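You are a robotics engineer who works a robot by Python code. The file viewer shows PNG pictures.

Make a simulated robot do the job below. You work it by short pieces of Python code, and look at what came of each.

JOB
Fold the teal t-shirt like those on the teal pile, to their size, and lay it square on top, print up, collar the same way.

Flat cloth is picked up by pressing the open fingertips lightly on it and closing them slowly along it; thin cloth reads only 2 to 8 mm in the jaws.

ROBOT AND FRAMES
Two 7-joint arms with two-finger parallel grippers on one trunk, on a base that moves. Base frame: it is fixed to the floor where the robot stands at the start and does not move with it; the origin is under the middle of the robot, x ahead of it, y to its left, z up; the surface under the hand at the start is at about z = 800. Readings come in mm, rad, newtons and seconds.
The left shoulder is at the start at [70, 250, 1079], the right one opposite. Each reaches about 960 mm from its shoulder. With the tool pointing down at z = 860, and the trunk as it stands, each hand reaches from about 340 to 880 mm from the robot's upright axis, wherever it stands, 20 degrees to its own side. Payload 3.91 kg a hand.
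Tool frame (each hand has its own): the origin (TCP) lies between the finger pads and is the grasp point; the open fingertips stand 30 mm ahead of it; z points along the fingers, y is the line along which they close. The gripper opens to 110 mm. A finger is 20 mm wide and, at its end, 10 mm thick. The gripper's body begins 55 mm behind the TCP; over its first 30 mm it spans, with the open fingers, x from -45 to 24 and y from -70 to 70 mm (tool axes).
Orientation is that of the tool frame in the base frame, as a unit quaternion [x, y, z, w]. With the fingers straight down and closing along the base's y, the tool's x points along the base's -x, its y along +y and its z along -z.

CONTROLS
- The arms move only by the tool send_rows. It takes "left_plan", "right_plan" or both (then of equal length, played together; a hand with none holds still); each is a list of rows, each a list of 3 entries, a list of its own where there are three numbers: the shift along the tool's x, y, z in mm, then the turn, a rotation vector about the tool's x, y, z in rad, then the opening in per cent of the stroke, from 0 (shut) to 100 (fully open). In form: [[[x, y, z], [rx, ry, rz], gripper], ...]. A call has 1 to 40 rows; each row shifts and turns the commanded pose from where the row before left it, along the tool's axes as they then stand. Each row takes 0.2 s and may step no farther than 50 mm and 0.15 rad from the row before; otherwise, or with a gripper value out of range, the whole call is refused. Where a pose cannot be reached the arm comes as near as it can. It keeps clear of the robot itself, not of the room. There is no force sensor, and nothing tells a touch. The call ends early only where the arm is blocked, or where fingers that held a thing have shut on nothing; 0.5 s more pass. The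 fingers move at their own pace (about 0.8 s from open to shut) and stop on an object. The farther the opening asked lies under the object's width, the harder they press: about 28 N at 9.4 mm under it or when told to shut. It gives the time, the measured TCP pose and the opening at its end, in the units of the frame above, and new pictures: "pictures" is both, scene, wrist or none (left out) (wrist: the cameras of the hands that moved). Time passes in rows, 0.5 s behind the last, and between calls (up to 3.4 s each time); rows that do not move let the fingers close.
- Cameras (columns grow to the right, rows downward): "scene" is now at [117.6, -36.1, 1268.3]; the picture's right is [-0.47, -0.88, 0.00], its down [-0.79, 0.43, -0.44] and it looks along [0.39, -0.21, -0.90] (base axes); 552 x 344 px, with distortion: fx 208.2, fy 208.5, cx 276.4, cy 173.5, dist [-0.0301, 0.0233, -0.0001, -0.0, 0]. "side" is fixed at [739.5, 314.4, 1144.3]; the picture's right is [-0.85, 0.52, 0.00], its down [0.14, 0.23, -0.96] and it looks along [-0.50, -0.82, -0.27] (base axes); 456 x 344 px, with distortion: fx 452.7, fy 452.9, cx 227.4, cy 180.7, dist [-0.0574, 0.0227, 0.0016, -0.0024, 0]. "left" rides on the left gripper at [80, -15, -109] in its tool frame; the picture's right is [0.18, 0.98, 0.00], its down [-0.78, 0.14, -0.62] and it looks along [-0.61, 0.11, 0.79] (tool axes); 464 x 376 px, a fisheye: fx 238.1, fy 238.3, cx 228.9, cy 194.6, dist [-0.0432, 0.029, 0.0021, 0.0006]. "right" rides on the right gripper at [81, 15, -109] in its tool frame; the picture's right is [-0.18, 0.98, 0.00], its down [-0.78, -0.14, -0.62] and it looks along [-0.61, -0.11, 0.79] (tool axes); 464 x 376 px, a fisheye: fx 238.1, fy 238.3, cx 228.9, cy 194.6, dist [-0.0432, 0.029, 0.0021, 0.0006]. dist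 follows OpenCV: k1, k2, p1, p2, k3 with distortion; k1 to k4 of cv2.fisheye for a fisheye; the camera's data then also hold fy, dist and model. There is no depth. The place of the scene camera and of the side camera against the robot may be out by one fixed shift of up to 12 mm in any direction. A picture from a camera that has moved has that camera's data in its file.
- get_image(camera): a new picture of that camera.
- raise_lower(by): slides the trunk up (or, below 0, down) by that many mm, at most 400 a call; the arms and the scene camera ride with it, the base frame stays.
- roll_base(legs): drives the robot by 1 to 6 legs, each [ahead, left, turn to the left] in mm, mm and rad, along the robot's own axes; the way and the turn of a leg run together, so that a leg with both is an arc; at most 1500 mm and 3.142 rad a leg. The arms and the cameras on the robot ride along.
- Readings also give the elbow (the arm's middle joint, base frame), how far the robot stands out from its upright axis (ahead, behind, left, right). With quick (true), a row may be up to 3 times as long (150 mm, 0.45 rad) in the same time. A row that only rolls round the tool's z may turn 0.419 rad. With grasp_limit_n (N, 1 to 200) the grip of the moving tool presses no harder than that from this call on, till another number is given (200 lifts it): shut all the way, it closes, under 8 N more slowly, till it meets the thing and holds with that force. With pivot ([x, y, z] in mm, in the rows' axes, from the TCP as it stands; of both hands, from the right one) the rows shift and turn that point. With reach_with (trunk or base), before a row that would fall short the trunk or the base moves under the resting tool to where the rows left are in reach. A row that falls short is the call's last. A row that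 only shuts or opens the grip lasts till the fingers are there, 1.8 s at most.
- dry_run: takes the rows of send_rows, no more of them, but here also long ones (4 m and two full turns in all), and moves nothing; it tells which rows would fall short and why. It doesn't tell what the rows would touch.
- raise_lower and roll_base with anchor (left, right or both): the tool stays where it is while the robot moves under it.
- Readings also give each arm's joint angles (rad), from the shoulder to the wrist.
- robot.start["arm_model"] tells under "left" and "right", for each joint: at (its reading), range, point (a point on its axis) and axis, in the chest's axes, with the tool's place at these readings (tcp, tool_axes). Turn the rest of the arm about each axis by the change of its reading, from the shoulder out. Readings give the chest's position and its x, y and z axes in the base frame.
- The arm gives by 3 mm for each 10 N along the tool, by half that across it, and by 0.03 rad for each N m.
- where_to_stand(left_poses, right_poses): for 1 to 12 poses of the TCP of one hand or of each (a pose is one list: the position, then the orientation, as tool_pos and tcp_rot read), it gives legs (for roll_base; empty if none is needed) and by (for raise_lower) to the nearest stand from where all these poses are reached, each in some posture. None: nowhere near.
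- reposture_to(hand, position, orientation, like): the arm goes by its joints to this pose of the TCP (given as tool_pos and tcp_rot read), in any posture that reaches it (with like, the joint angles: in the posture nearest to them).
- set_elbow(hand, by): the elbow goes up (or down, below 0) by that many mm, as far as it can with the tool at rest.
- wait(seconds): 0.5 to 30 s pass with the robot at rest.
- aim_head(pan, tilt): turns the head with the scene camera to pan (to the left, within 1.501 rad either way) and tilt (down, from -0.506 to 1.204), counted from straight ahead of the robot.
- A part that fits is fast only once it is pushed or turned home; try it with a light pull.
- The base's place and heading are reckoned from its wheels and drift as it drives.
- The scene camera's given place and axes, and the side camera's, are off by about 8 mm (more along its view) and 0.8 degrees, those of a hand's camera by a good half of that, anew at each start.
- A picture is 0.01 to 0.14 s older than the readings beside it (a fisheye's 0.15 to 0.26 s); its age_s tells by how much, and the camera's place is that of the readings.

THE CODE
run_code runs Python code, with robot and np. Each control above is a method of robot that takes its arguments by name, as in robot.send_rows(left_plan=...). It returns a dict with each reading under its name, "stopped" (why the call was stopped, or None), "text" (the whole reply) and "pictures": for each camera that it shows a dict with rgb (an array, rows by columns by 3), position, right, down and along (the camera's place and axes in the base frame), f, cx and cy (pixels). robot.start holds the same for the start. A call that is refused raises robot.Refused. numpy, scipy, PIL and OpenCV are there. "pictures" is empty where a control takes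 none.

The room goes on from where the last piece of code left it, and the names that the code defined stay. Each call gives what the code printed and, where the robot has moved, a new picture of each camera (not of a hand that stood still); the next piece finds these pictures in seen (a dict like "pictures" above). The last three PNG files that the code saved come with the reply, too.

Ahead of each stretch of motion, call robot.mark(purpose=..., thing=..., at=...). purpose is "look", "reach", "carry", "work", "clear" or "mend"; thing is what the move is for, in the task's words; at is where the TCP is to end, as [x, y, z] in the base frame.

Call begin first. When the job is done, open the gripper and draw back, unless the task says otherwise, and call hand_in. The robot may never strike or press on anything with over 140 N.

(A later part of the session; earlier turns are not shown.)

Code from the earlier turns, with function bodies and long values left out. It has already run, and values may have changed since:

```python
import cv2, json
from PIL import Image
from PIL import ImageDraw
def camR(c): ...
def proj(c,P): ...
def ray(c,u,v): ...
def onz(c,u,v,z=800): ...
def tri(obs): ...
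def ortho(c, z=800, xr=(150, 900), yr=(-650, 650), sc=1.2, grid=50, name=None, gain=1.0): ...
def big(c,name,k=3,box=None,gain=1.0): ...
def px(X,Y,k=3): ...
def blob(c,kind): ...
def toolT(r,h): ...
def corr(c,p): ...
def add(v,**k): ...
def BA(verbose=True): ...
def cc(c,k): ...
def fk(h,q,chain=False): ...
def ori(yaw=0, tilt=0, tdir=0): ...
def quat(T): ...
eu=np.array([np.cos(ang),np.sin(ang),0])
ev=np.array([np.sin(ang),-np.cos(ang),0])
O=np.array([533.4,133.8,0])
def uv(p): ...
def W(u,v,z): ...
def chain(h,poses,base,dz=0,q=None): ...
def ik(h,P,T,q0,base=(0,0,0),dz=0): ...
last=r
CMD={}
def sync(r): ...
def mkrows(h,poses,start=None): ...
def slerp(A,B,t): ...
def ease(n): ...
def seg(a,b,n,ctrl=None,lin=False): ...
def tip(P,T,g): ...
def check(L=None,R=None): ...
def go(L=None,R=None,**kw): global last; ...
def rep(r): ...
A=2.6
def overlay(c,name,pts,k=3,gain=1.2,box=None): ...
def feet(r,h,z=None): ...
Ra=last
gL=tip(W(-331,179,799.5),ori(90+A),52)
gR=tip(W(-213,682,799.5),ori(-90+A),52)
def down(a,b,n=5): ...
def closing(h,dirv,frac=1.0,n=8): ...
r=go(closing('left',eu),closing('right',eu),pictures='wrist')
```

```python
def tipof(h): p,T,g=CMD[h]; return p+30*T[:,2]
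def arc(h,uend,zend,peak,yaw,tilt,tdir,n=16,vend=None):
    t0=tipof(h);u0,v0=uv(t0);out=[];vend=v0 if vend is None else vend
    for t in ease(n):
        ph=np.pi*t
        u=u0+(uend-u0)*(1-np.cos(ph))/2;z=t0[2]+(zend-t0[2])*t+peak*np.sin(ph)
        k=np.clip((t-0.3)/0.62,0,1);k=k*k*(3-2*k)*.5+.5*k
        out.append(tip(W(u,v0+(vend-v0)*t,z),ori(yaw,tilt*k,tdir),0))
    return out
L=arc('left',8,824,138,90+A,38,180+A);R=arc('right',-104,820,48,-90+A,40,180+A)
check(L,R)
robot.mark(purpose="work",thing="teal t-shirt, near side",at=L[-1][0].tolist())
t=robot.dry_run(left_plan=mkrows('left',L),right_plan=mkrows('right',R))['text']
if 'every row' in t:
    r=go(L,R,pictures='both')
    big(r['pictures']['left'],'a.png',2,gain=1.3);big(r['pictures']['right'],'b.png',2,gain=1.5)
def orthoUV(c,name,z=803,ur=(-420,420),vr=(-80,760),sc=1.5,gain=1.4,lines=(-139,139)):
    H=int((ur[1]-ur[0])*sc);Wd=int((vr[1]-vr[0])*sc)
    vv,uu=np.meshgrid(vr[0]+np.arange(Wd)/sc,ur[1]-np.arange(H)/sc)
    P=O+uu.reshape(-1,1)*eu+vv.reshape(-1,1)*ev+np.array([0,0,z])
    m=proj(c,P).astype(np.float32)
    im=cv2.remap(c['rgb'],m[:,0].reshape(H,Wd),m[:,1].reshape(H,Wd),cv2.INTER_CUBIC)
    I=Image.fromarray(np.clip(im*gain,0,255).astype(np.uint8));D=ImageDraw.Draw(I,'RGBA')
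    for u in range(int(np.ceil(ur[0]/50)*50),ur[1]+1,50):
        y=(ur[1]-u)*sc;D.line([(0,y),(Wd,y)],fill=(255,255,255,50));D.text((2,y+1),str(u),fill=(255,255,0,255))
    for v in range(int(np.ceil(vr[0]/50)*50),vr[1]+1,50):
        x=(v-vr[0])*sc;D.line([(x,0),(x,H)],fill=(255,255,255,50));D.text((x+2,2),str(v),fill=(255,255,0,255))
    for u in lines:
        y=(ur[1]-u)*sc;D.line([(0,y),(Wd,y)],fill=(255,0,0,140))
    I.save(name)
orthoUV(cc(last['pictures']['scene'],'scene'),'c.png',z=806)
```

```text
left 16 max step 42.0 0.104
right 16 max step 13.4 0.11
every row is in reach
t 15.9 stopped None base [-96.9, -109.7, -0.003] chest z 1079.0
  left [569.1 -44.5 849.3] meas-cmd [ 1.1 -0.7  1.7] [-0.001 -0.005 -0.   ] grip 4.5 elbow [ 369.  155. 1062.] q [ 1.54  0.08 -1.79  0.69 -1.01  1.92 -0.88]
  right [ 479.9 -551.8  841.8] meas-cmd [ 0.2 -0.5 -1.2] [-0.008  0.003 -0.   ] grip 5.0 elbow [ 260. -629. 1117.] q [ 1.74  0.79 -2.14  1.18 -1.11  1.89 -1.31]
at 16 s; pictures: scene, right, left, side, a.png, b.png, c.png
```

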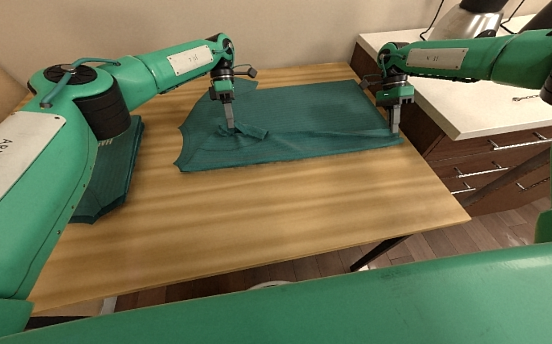

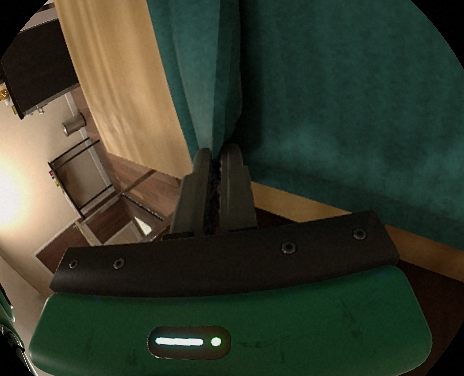

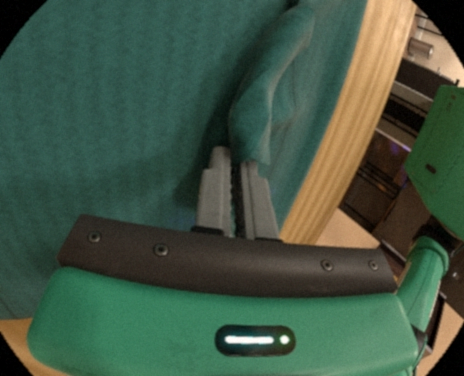

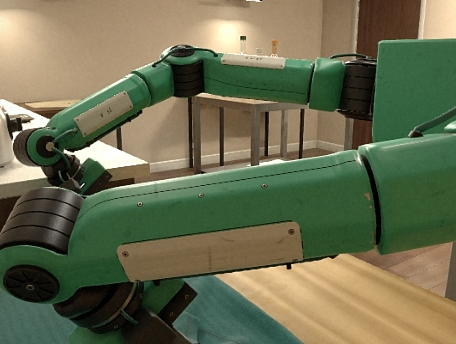

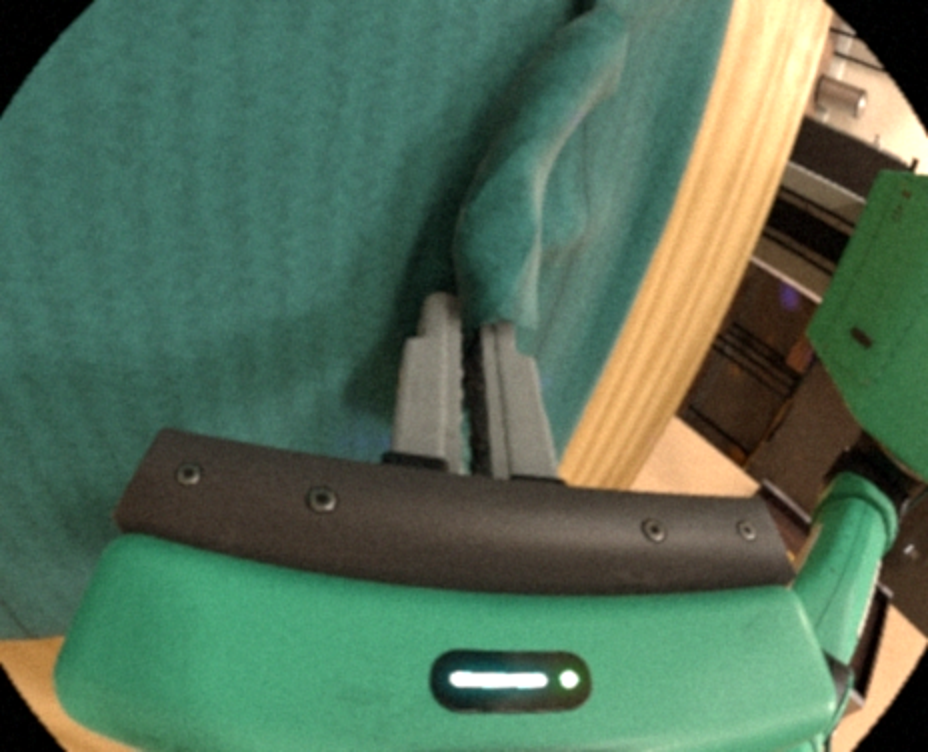

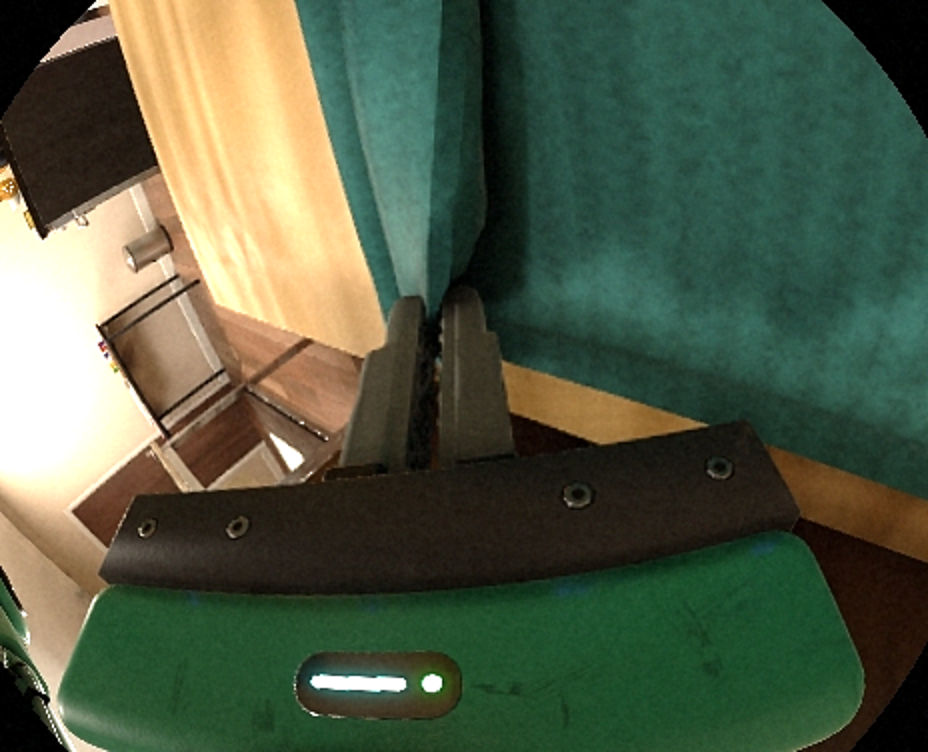

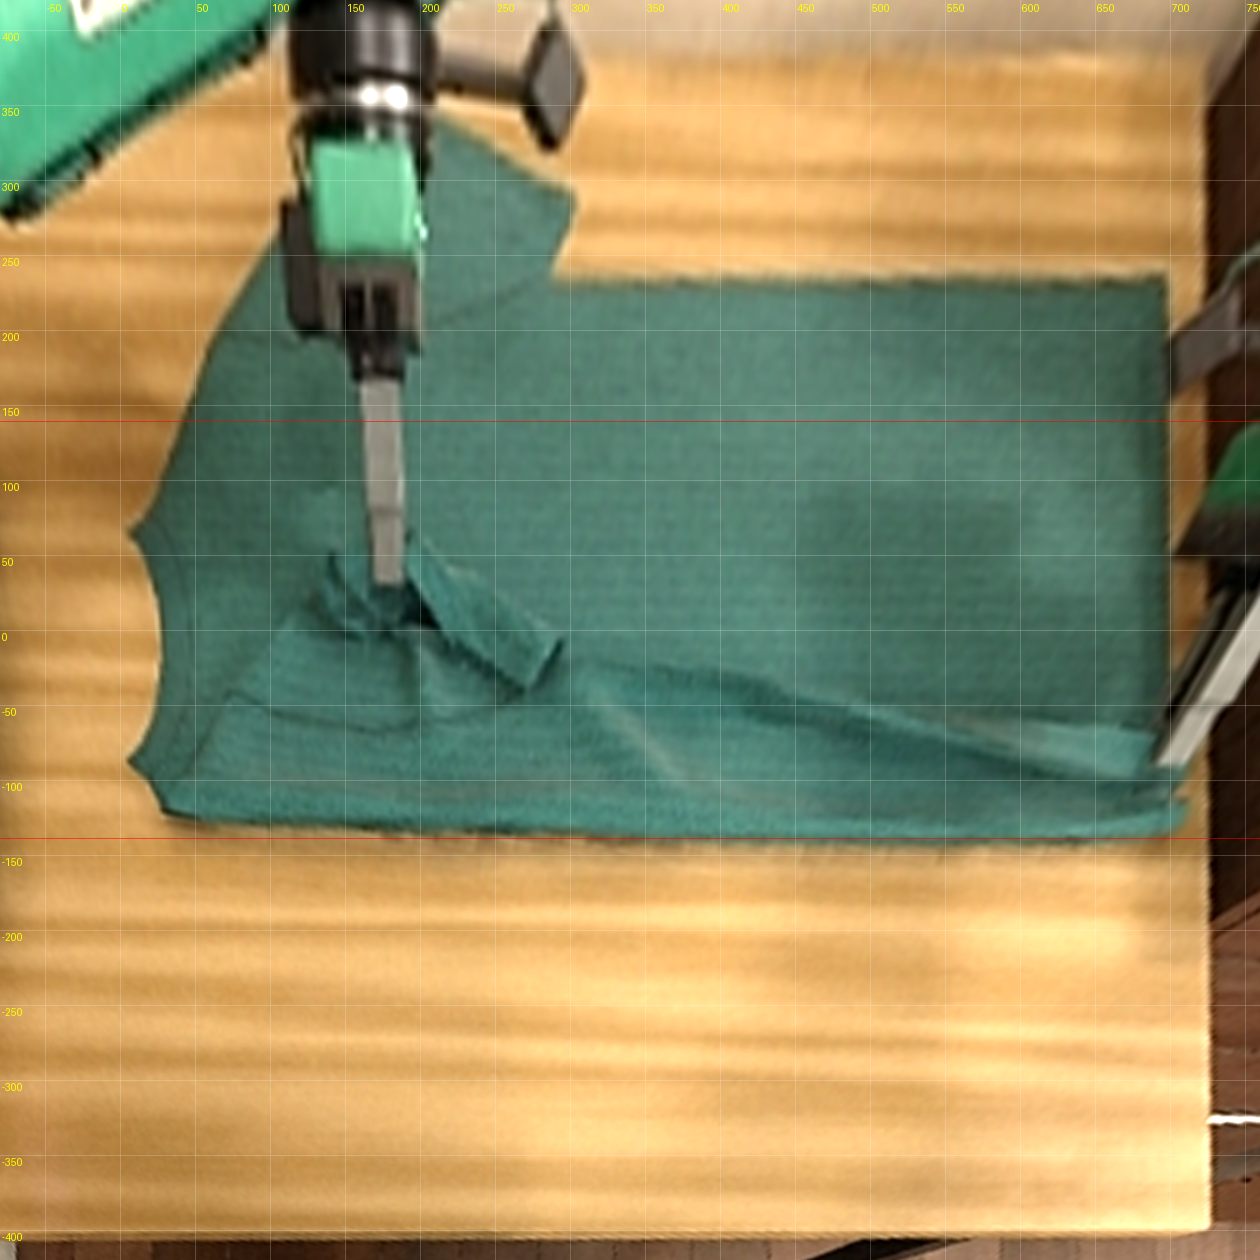

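```python
robot.mark(purpose="work",thing="teal t-shirt, near side",at=W(3,179,840).tolist())
TL=CMD['left'][1];TR=CMD['right'][1]
pts=[(-8,852),(-35,885),(-68,914),(-98,932),(-108,934),(-100,922),(-78,893),(-52,860),(-32,834),(-20,820),(-17,815)]
L=[tip(W(u,178,z),TL,0) for u,z in pts]
pr_=[(-105,821),(-107,823),(-109,825),(-111,826),(-111,826),(-111,825),(-110,823),(-109,820),(-108,818),(-107,816),(-107,815)]
R=[tip(W(u,682,z),TR,0) for u,z in pr_]
r=go(L,R,pictures='both')
orthoUV(cc(r['pictures']['scene'],'scene'),'c.png',z=806,ur=(-250,420))
```

```text
t 19.3 stopped None base [-96.9, -109.7, -0.003] chest z 1079.6
  left [542.1 -42.9 841.4] meas-cmd [-0.8  1.1  2.8] [-0.001 -0.005 -0.   ] grip 4.5 elbow [ 367.  189. 1061.] q [ 1.53  0.16 -1.78  0.89 -1.01  1.86 -0.78]
  right [ 477.2 -552.   837.2] meas-cmd [ 0.5 -0.5 -0.8] [-0.008  0.003 -0.   ] grip 5.0 elbow [ 259. -631. 1115.] q [ 1.73  0.8  -2.14  1.19 -1.12  1.88 -1.31]
at 20 s; pictures: scene, right, left, side, c.png
```

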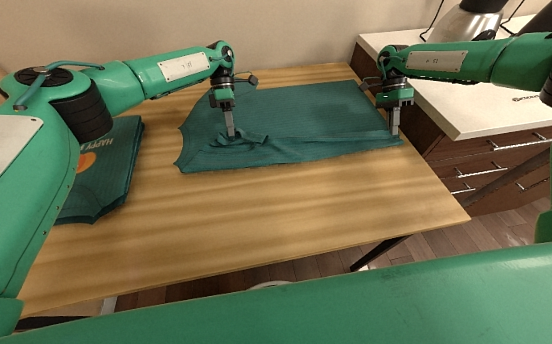

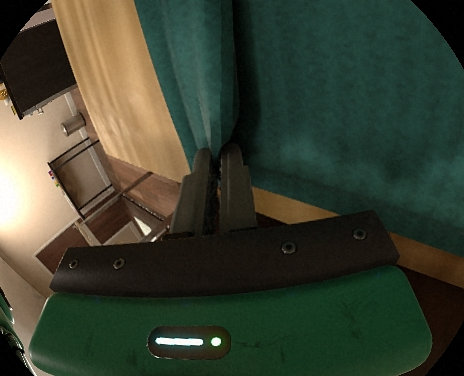

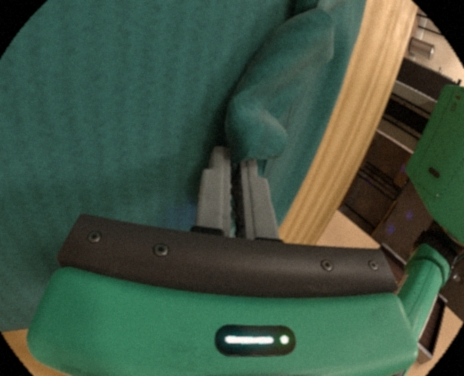

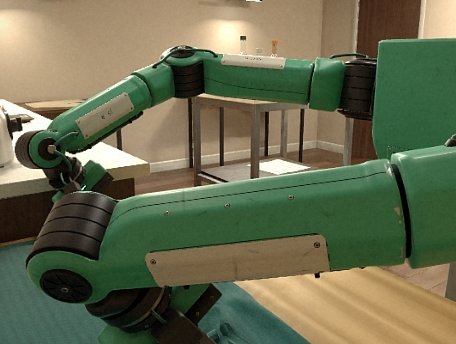

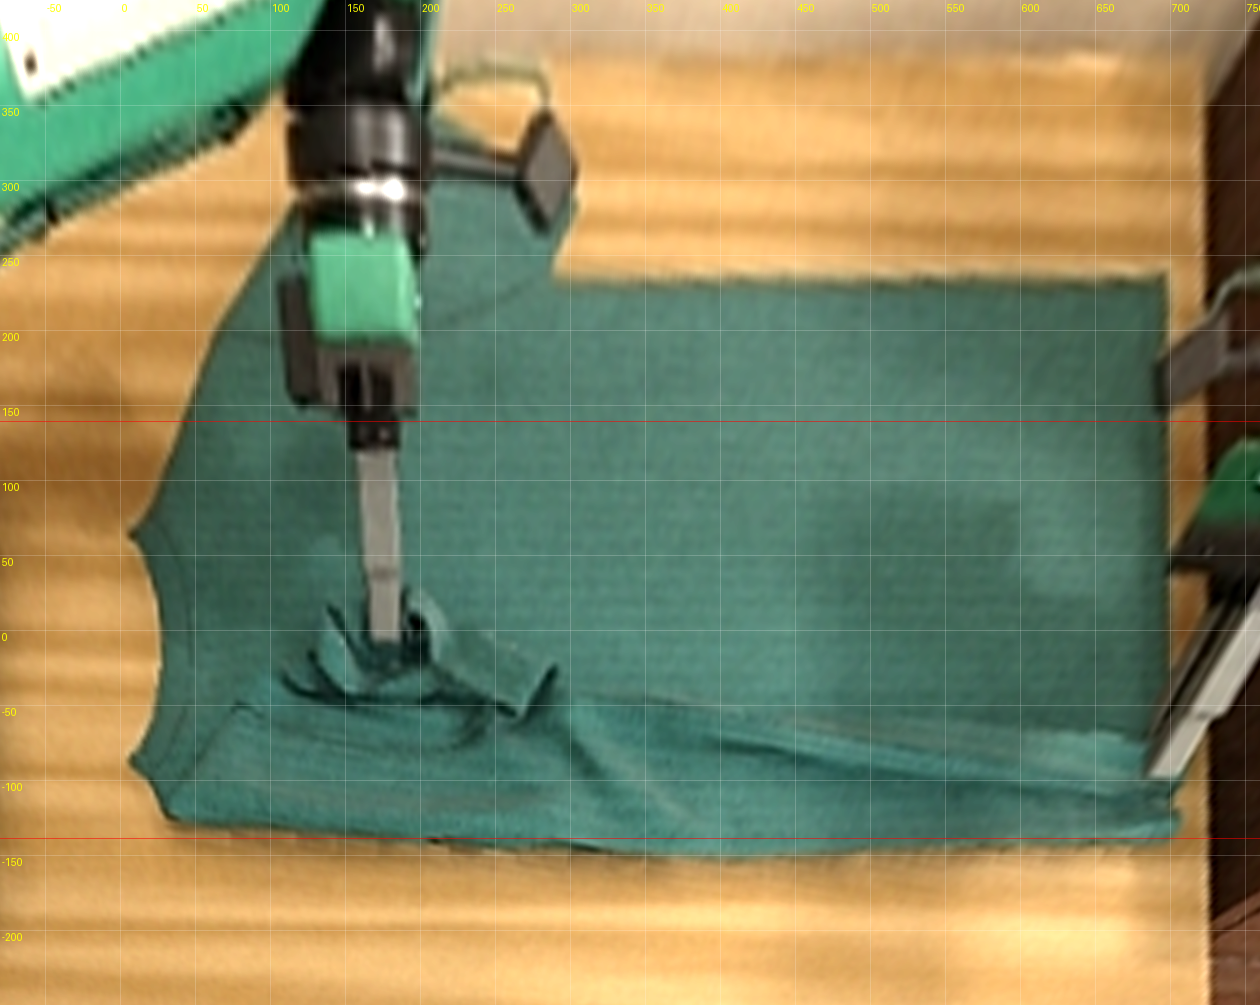

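```python
robot.mark(purpose="clear",thing="teal t-shirt, near side",at=W(10,174,850).tolist())
def rel(u,v,z,yaw,tilt,tdir,g): return tip(W(u,v,z),ori(yaw,tilt,tdir),g)
L=[rel(-11,175,815,90+A,38,180+A,0),rel(-6,173,815,90+A,36,180+A,0),rel(-4,173,818,90+A,30,180+A,15),rel(-2,173,821,90+A,24,180+A,30),rel(0,173,821,90+A,18,180+A,45),rel(2,173,821,90+A,14,180+A,55),rel(2,173,821,90+A,14,180+A,55)]
R=[rel(-105,683,815,-90+A,40,180+A,0),rel(-103,684,815,-90+A,37,180+A,0),rel(-100,684,818,-90+A,31,180+A,15),rel(-97,684,821,-90+A,25,180+A,30),rel(-94,684,821,-90+A,19,180+A,45),rel(-92,684,821,-90+A,14,180+A,55),rel(-92,684,821,-90+A,14,180+A,55)]
r=go(L,R,pictures='both')
big(r['pictures']['left'],'a.png',2,gain=1.3);big(r['pictures']['right'],'b.png',2,gain=1.6)
orthoUV(cc(r['pictures']['scene'],'scene'),'c.png',z=806,ur=(-250,420))
```

```text
t 21.3 stopped None base [-96.8, -109.7, -0.003] chest z 1078.4
  left [550.1 -38.7 852.2] meas-cmd [-0.4 -0.1  2.1] [-0.001 -0.001 -0.005] grip 60.5 elbow [ 356.  243. 1108.] q [ 1.66  0.3  -1.83  1.25 -1.22  1.52 -0.63]
  right [ 480.4 -554.1  849.1] meas-cmd [ 0.6 -0.8 -1. ] [0.    0.002 0.002] grip 60.0 elbow [ 190. -686. 1133.] q [ 1.86  1.01 -2.1   1.52 -1.31  1.52 -1.19]
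at 21 s; pictures: scene, right, left, side, a.png, b.png, c.png
```

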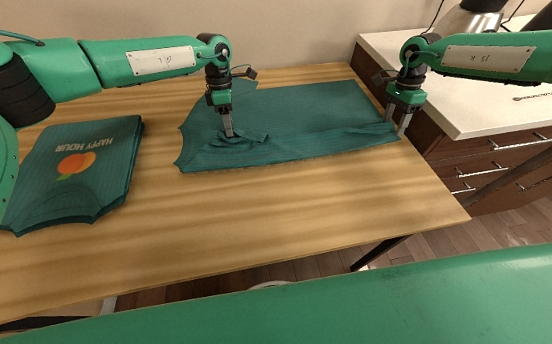

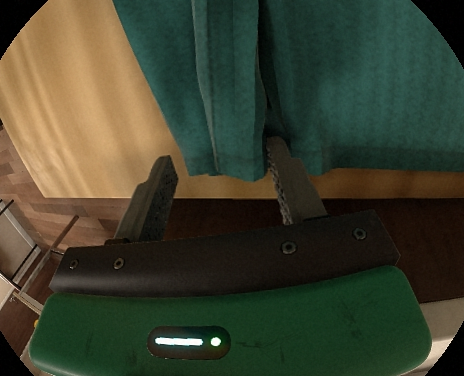

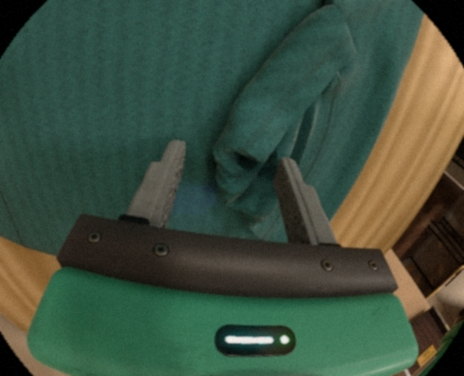

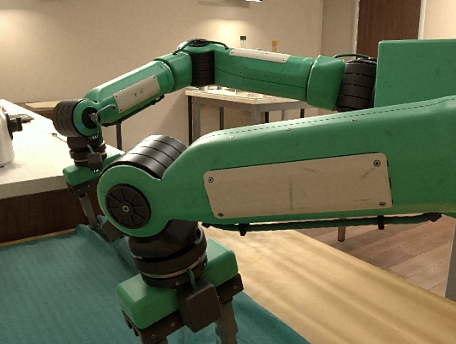

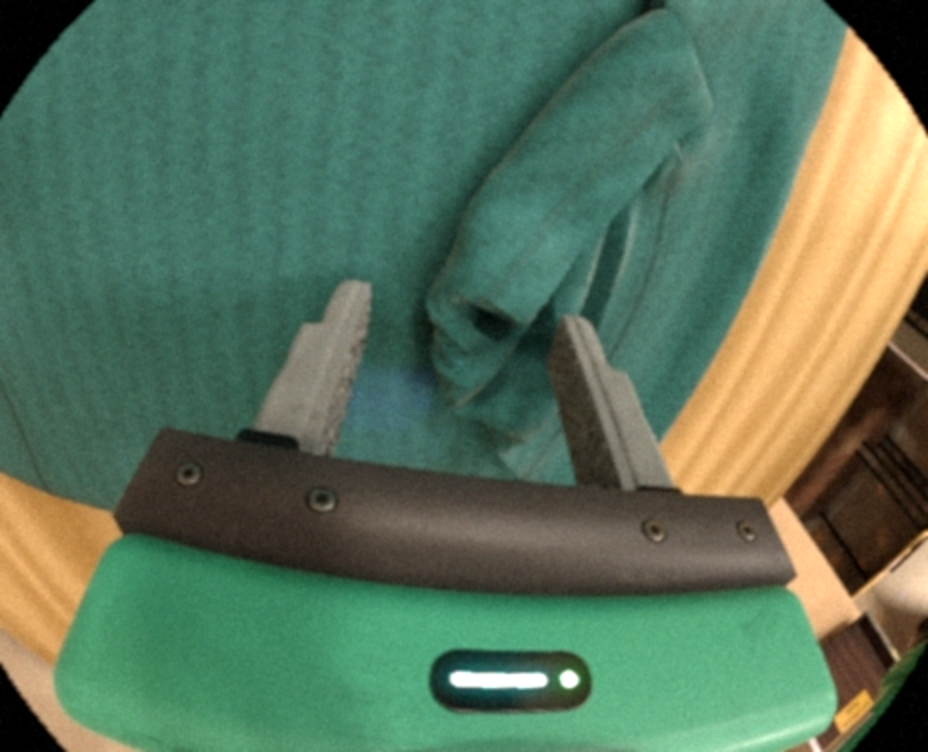

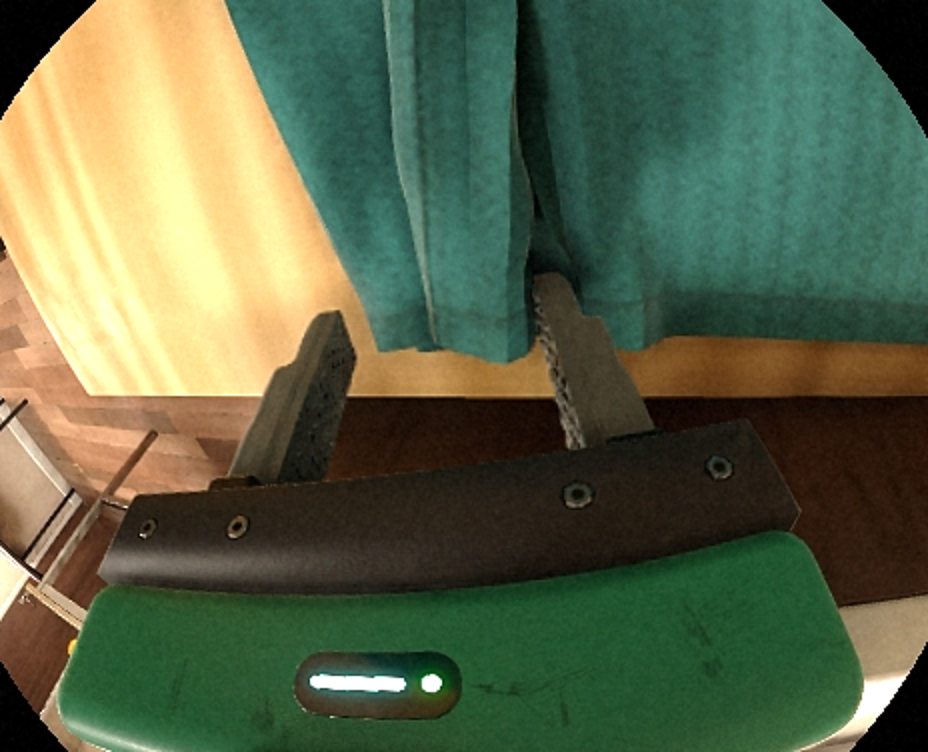

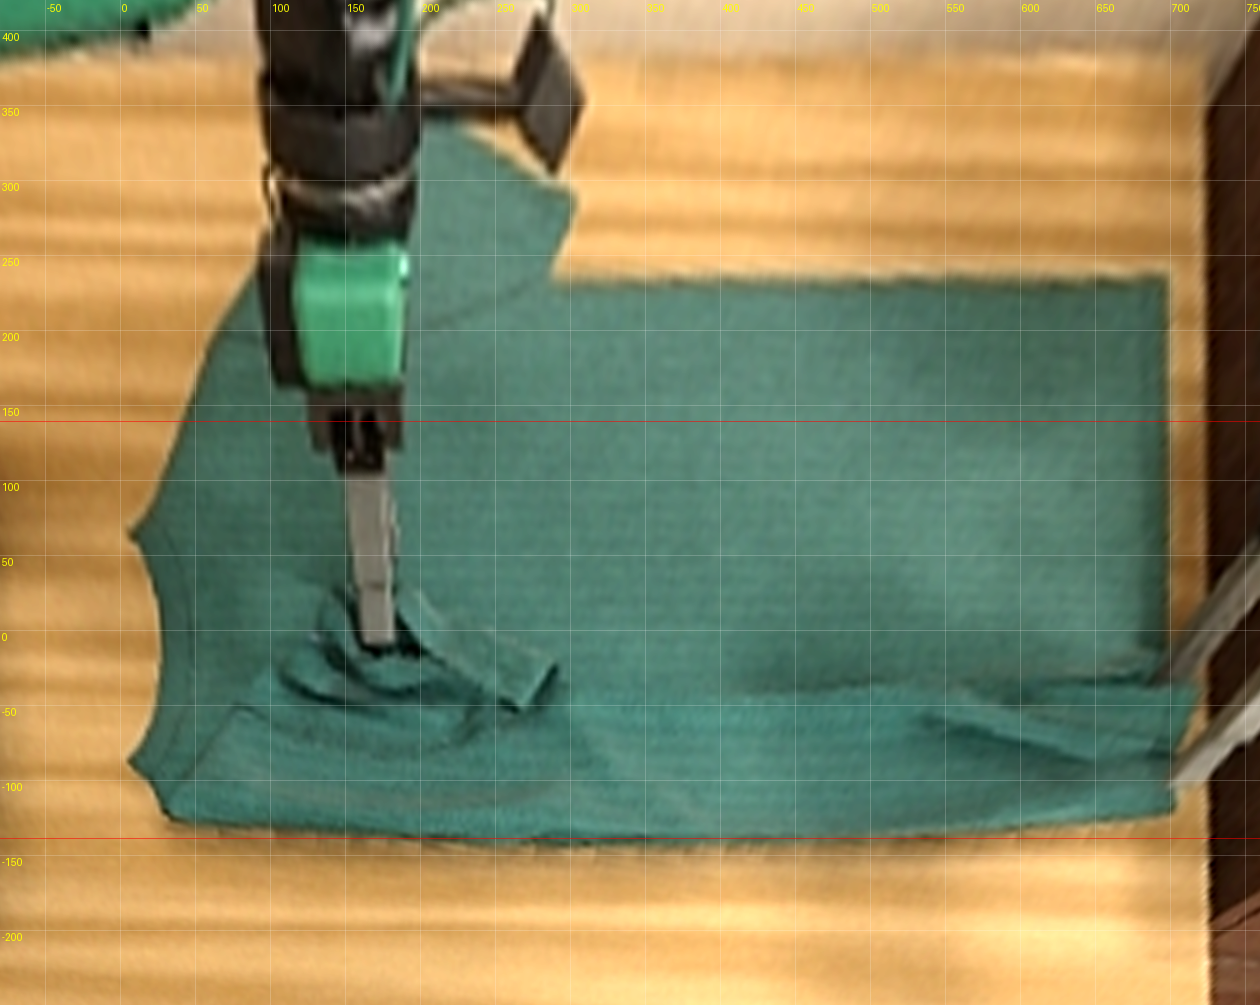

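```python
Rb=last
big(seen['scene'],'a.png',9,box=(170,95,330,185),gain=1.7)
big(seen['left'],'b.png',4,box=(150,0,400,260),gain=1.6)
big(seen['side'],'c.png',4,box=(0,180,330,344),gain=1.8)
```

```text
at 21 s; pictures: a.png, b.png, c.png
```

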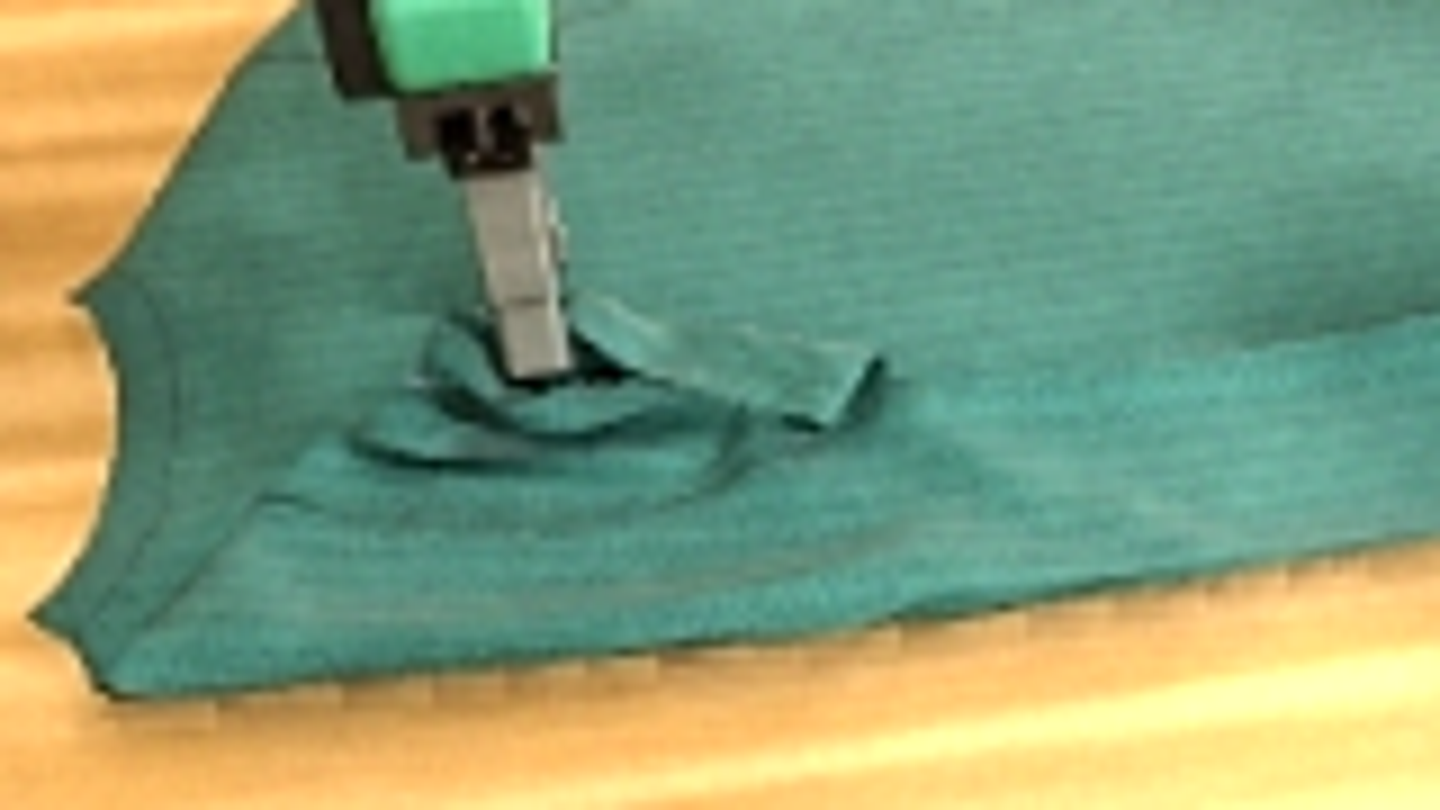

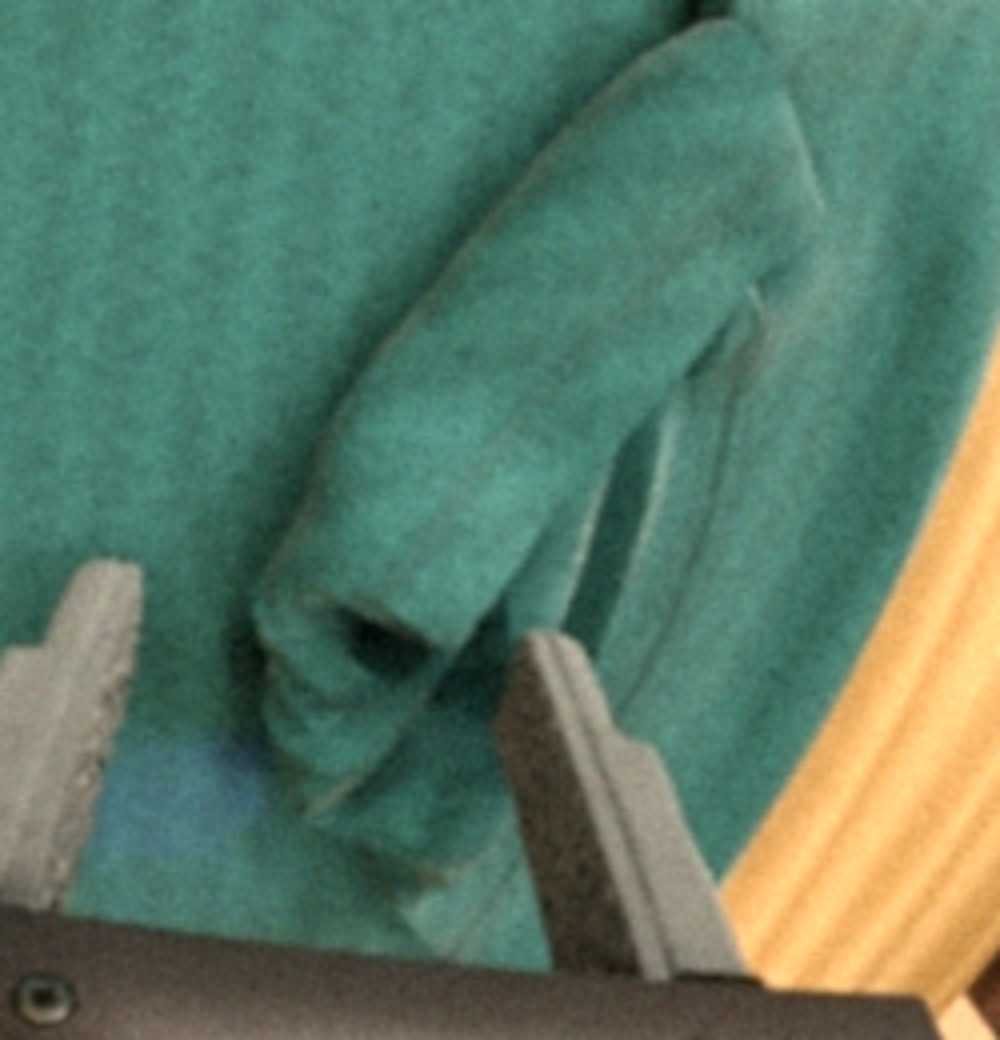

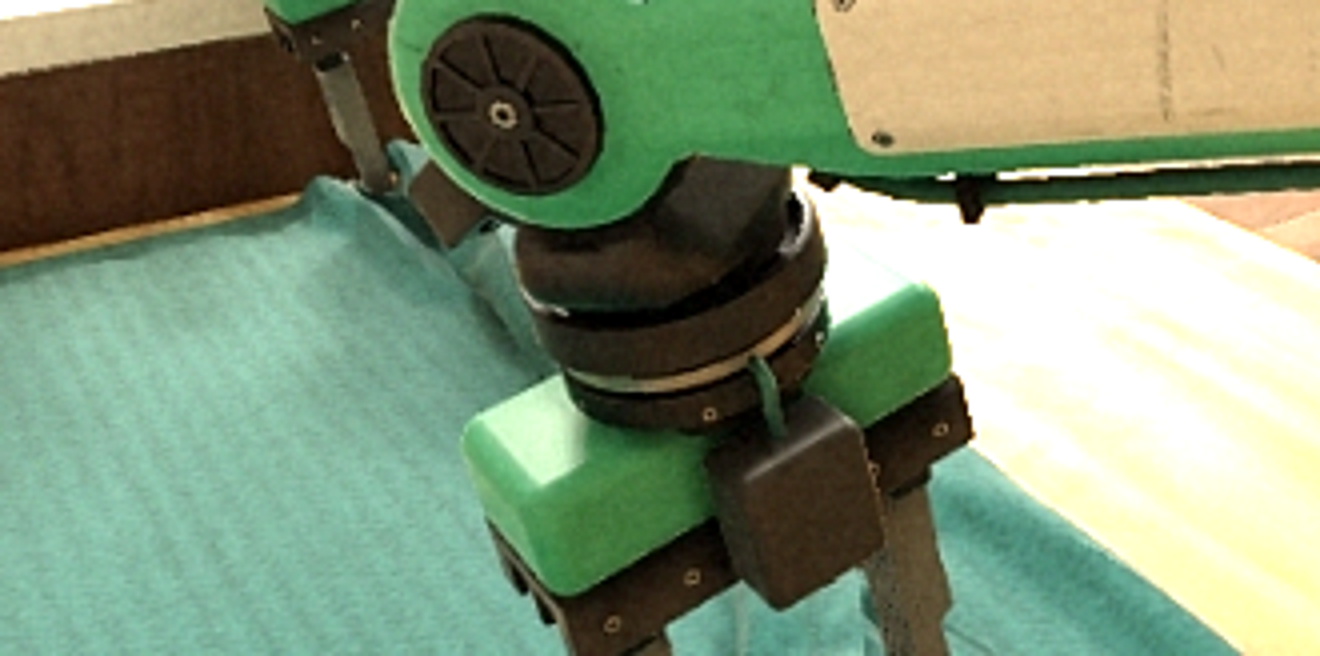

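```python
cs=cc(seen['scene'],'scene');cl=cc(seen['left'],'left');cr=cc(seen['right'],'right');cd=cc(seen['side'],'side')
def zp(X,Y,k,o): a=px(X,Y,k);return (a[0]+o[0],a[1]+o[1])
for n,a,b in [('lipcorner',(820,428),(822,212)),('loopend',(880,355),(725,18)),('hole',(612,362),(445,650)),('tipfold',(440,315),(310,820)),('shoulderfold',(418,375),(400,905))]:
    Xp,e=tri([(cs,*zp(*a,9,(170,95))),(cl,*zp(*b,4,(150,0)))]);print(n,uv(Xp),round(Xp[2],1),e)
for n,a,b in [('hem lip top',(400,142),(512,360)),('base ridge',(322,178),(632,348))]:
    Xp,e=tri([(cd,*zp(*a,4,(0,180))),(cr,*px(*b,2))]);print(n,uv(Xp),round(Xp[2],1),e)
for h in ('left','right'):
    for Q,_ in feet(Rb,h): print(h,uv(Q[:4].mean(0)),np.round(Q[:4,2],1))
```

```text
lipcorner [-68.5 263.2] 821.6 [array([-0.1,  0. ]), array([ 0.1, -0.3])]
loopend [-39.2 287.6] 822.3 [array([-0.3,  0.1]), array([ 0.4, -1.4])]
hole [-19.8 187.4] 825.2 [array([-3.8, -1.4]), array([  6.7, -17.7])]
tipfold [  0.5 142.4] 830.6 [array([-0.1, -0.1]), array([ 0.2, -0.6])]
shoulderfold [-21.9 129. ] 831.4 [array([-2. , -1.4]), array([ 3.3, -8.6])]
hem lip top [-69.8 693.8] 829.6 [array([-0.7,  0.1]), array([-2.3, -0.6])]
base ridge [-31.2 698.7] 817.1 [array([-0.3, -0. ]), array([-0.8, -0.5])]
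left [-32.6 172.9] [830.4 830.4 832.8 832.8]
left [ 35.8 173.3] [815.8 815.8 813.4 813.4]
right [-57.5 684.7] [812.7 812.7 810.2 810.2]
right [-125.4  684.9] [827.3 827.3 829.8 829.8]
at 21 s; pictures: none, as the robot has not moved
```

```python
def onv(c,u_,v_,v0):
    d=ray(c,u_,v_);p=np.asarray(c['position'],float);t=(v0-(p-O)@ev)/(d@ev);Q=p+d*t;return uv(Q)[0],round(Q[2],1)
big(seen['right'],'a.png',7,box=(150,80,370,220),gain=2.0)
for p in [(378,350),(410,345),(438,348),(470,355),(512,362),(530,350),(632,348),(665,335),(760,338),(900,343)]:
    print(p,onv(cr,*px(*p,2),697),onv(cr,*px(*p,2),701),uv(onz(cr,*px(*p,2),803)))
for p in [(415,200),(390,100),(520,150),(330,240),(280,120)]:
    print(p,uv(onz(cr,*px(*p,2),810)),uv(onz(cr,*px(*p,2),822)))
```

```text
(378, 350) (np.float64(-118.5), np.float64(818.6)) (np.float64(-121.9), np.float64(812.9)) [-127.8  708. ]
(410, 345) (np.float64(-106.8), np.float64(816.2)) (np.float64(-109.7), np.float64(810.4)) [-113.3  706.1]
(438, 348) (np.float64(-95.8), np.float64(818.6)) (np.float64(-98.1), np.float64(812.9)) [-102.2  707.9]
(470, 355) (np.float64(-83.6), np.float64(823.0)) (np.float64(-85.4), np.float64(817.5)) [-90.1 711.6]
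(512, 362) (np.float64(-69.1), np.float64(827.1)) (np.float64(-70.3), np.float64(821.8)) [-74.4 715.2]
(530, 350) (np.float64(-64.0), np.float64(820.8)) (np.float64(-64.9), np.float64(815.2)) [-67.  709.7]
(632, 348) (np.float64(-31.0), np.float64(820.1)) (np.float64(-30.4), np.float64(814.5)) [-29.2 709.2]
(665, 335) (np.float64(-19.0), np.float64(812.7)) (np.float64(-17.9), np.float64(806.7)) [-17.2 703.5]
(760, 338) (np.float64(15.4), np.float64(813.7)) (np.float64(18.1), np.float64(807.8)) [ 20.2 704.3]
(900, 343) (np.float64(77.5), np.float64(814.2)) (np.float64(83.0), np.float64(808.3)) [ 87.9 704.6]
(415, 200) [-94.7 646.7] [-90.2 643.3]
(390, 100) [-95.1 614. ] [-90.5 613.5]
(520, 150) [-60.7 634.9] [-59.1 632.5]
(330, 240) [-128.3  656. ] [-120.7  651.8]
(280, 120) [-133.1  610.6] [-125.1  610.4]
at 21 s; pictures: a.png
```

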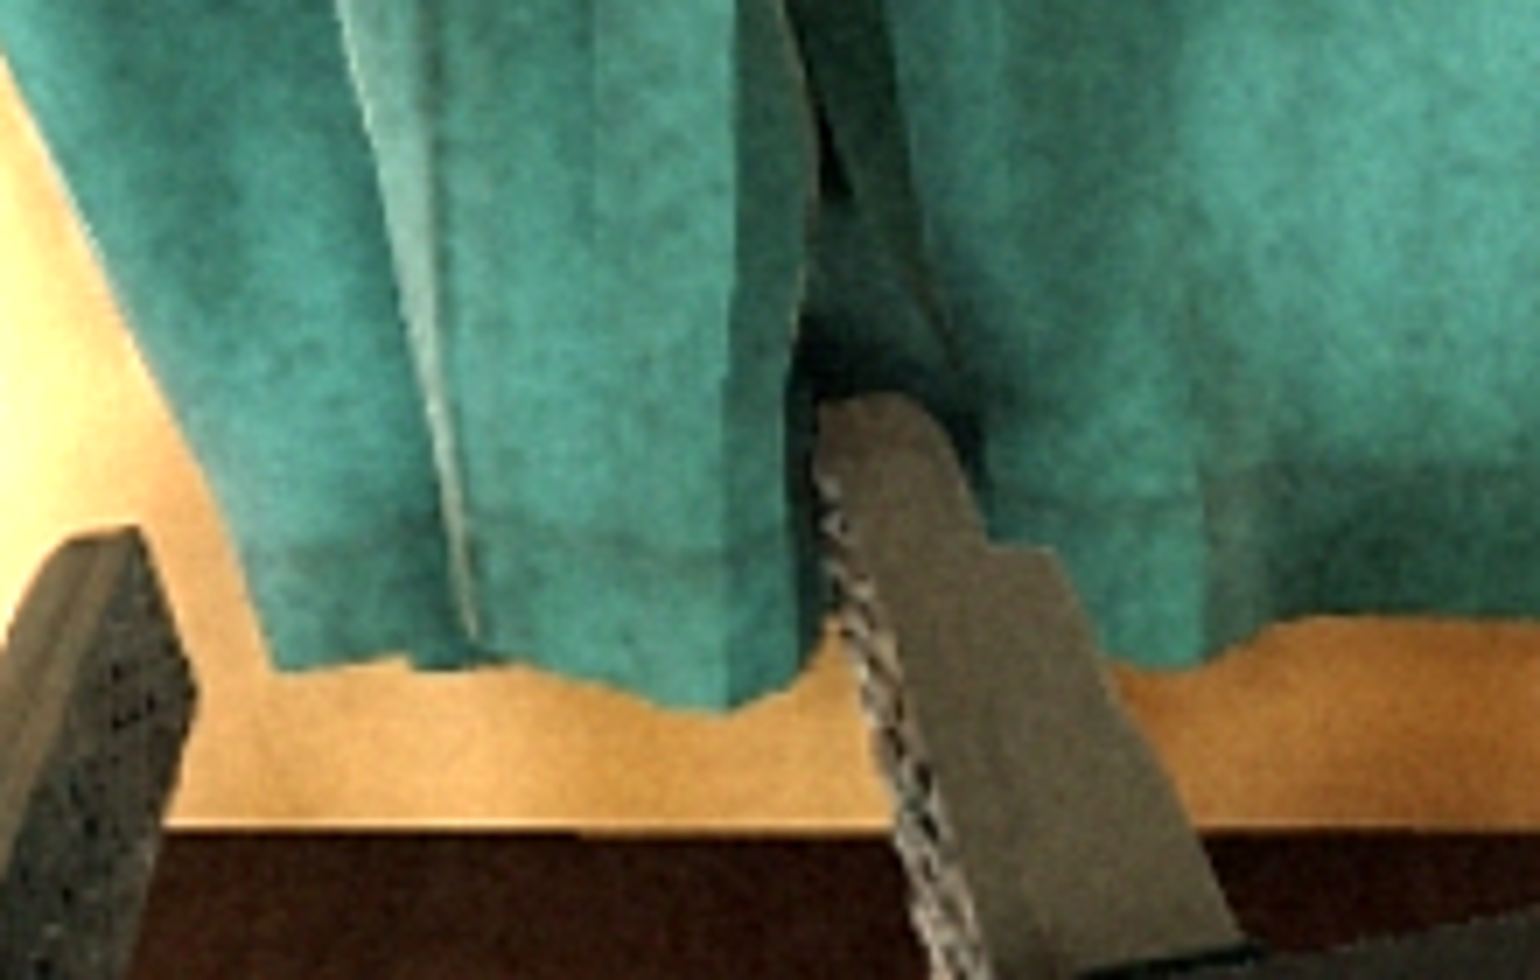

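```python
def fing(u,v,z,yaw,lean,g,side):
    # pose from one fingertip's centre; lean>0: fingers point toward +u; side=-1: the finger on the -u side
    T=ori(yaw,abs(lean),A if lean>=0 else 180+A)
    y=T[:,1]*np.sign(T[:,1]@eu)
    return tip(W(u,v,z)-side*y*(g*0.55+5),T,g)
robot.mark(purpose="work",thing="teal t-shirt, turned-back edges",at=W(120,190,850).tolist())
pl_=[(-35,178,830,-7),(-38,184,826,0),(-40,189,820,7),(-38,191,816,14),(-26,191,815,16),(-10,190,815,16),(8,188,815,16),(26,186,815,16),(44,184,814,16),(62,182,814,16),(78,180,815,16),(90,180,822,16)]
pr_=[(-120,684,830,-7),(-113,683,828,0),(-107,682,823,7),(-103,681,819,14),(-97,681,818,16),(-88,681,818,16),(-78,681,818,16),(-67,681,818,16),(-56,681,818,16),(-45,681,819,16),(-34,681,821,16),(-25,681,828,16)]
L=[fing(u,v,z,90+A,t,55,-1) for u,v,z,t in pl_];R=[fing(u,v,z+1,-90+A,t,55,-1) for u,v,z,t in pr_]
check(L,R)
r=go(L,R,pictures='both')
big(r['pictures']['left'],'a.png',2,gain=1.3);big(r['pictures']['right'],'b.png',2,gain=1.6)
orthoUV(cc(r['pictures']['scene'],'scene'),'c.png',z=806,ur=(-250,420))
```

```text
left 12 max step 18.1 0.122
right 12 max step 11.4 0.122
every row is in reach
t 24.1 stopped None base [-96.9, -109.7, -0.003] chest z 1078.6
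  left [656.5 -40.6 863.5] meas-cmd [-0.6  0.2  2.9] [-0.002 -0.     0.003] grip 60.5 elbow [ 358.  229. 1125.] q [ 1.7   0.26 -1.9   1.2  -1.58  1.19 -0.56]
  right [ 565.7 -547.3  866.1] meas-cmd [ 0.8 -0.8 -1.5] [-0.001  0.007  0.   ] grip 60.0 elbow [ 178. -694. 1132.] q [ 1.86  1.05 -2.05  1.57 -1.55  1.1  -1.1 ]
at 24 s; pictures: scene, right, left, side, a.png, b.png, c.png
```

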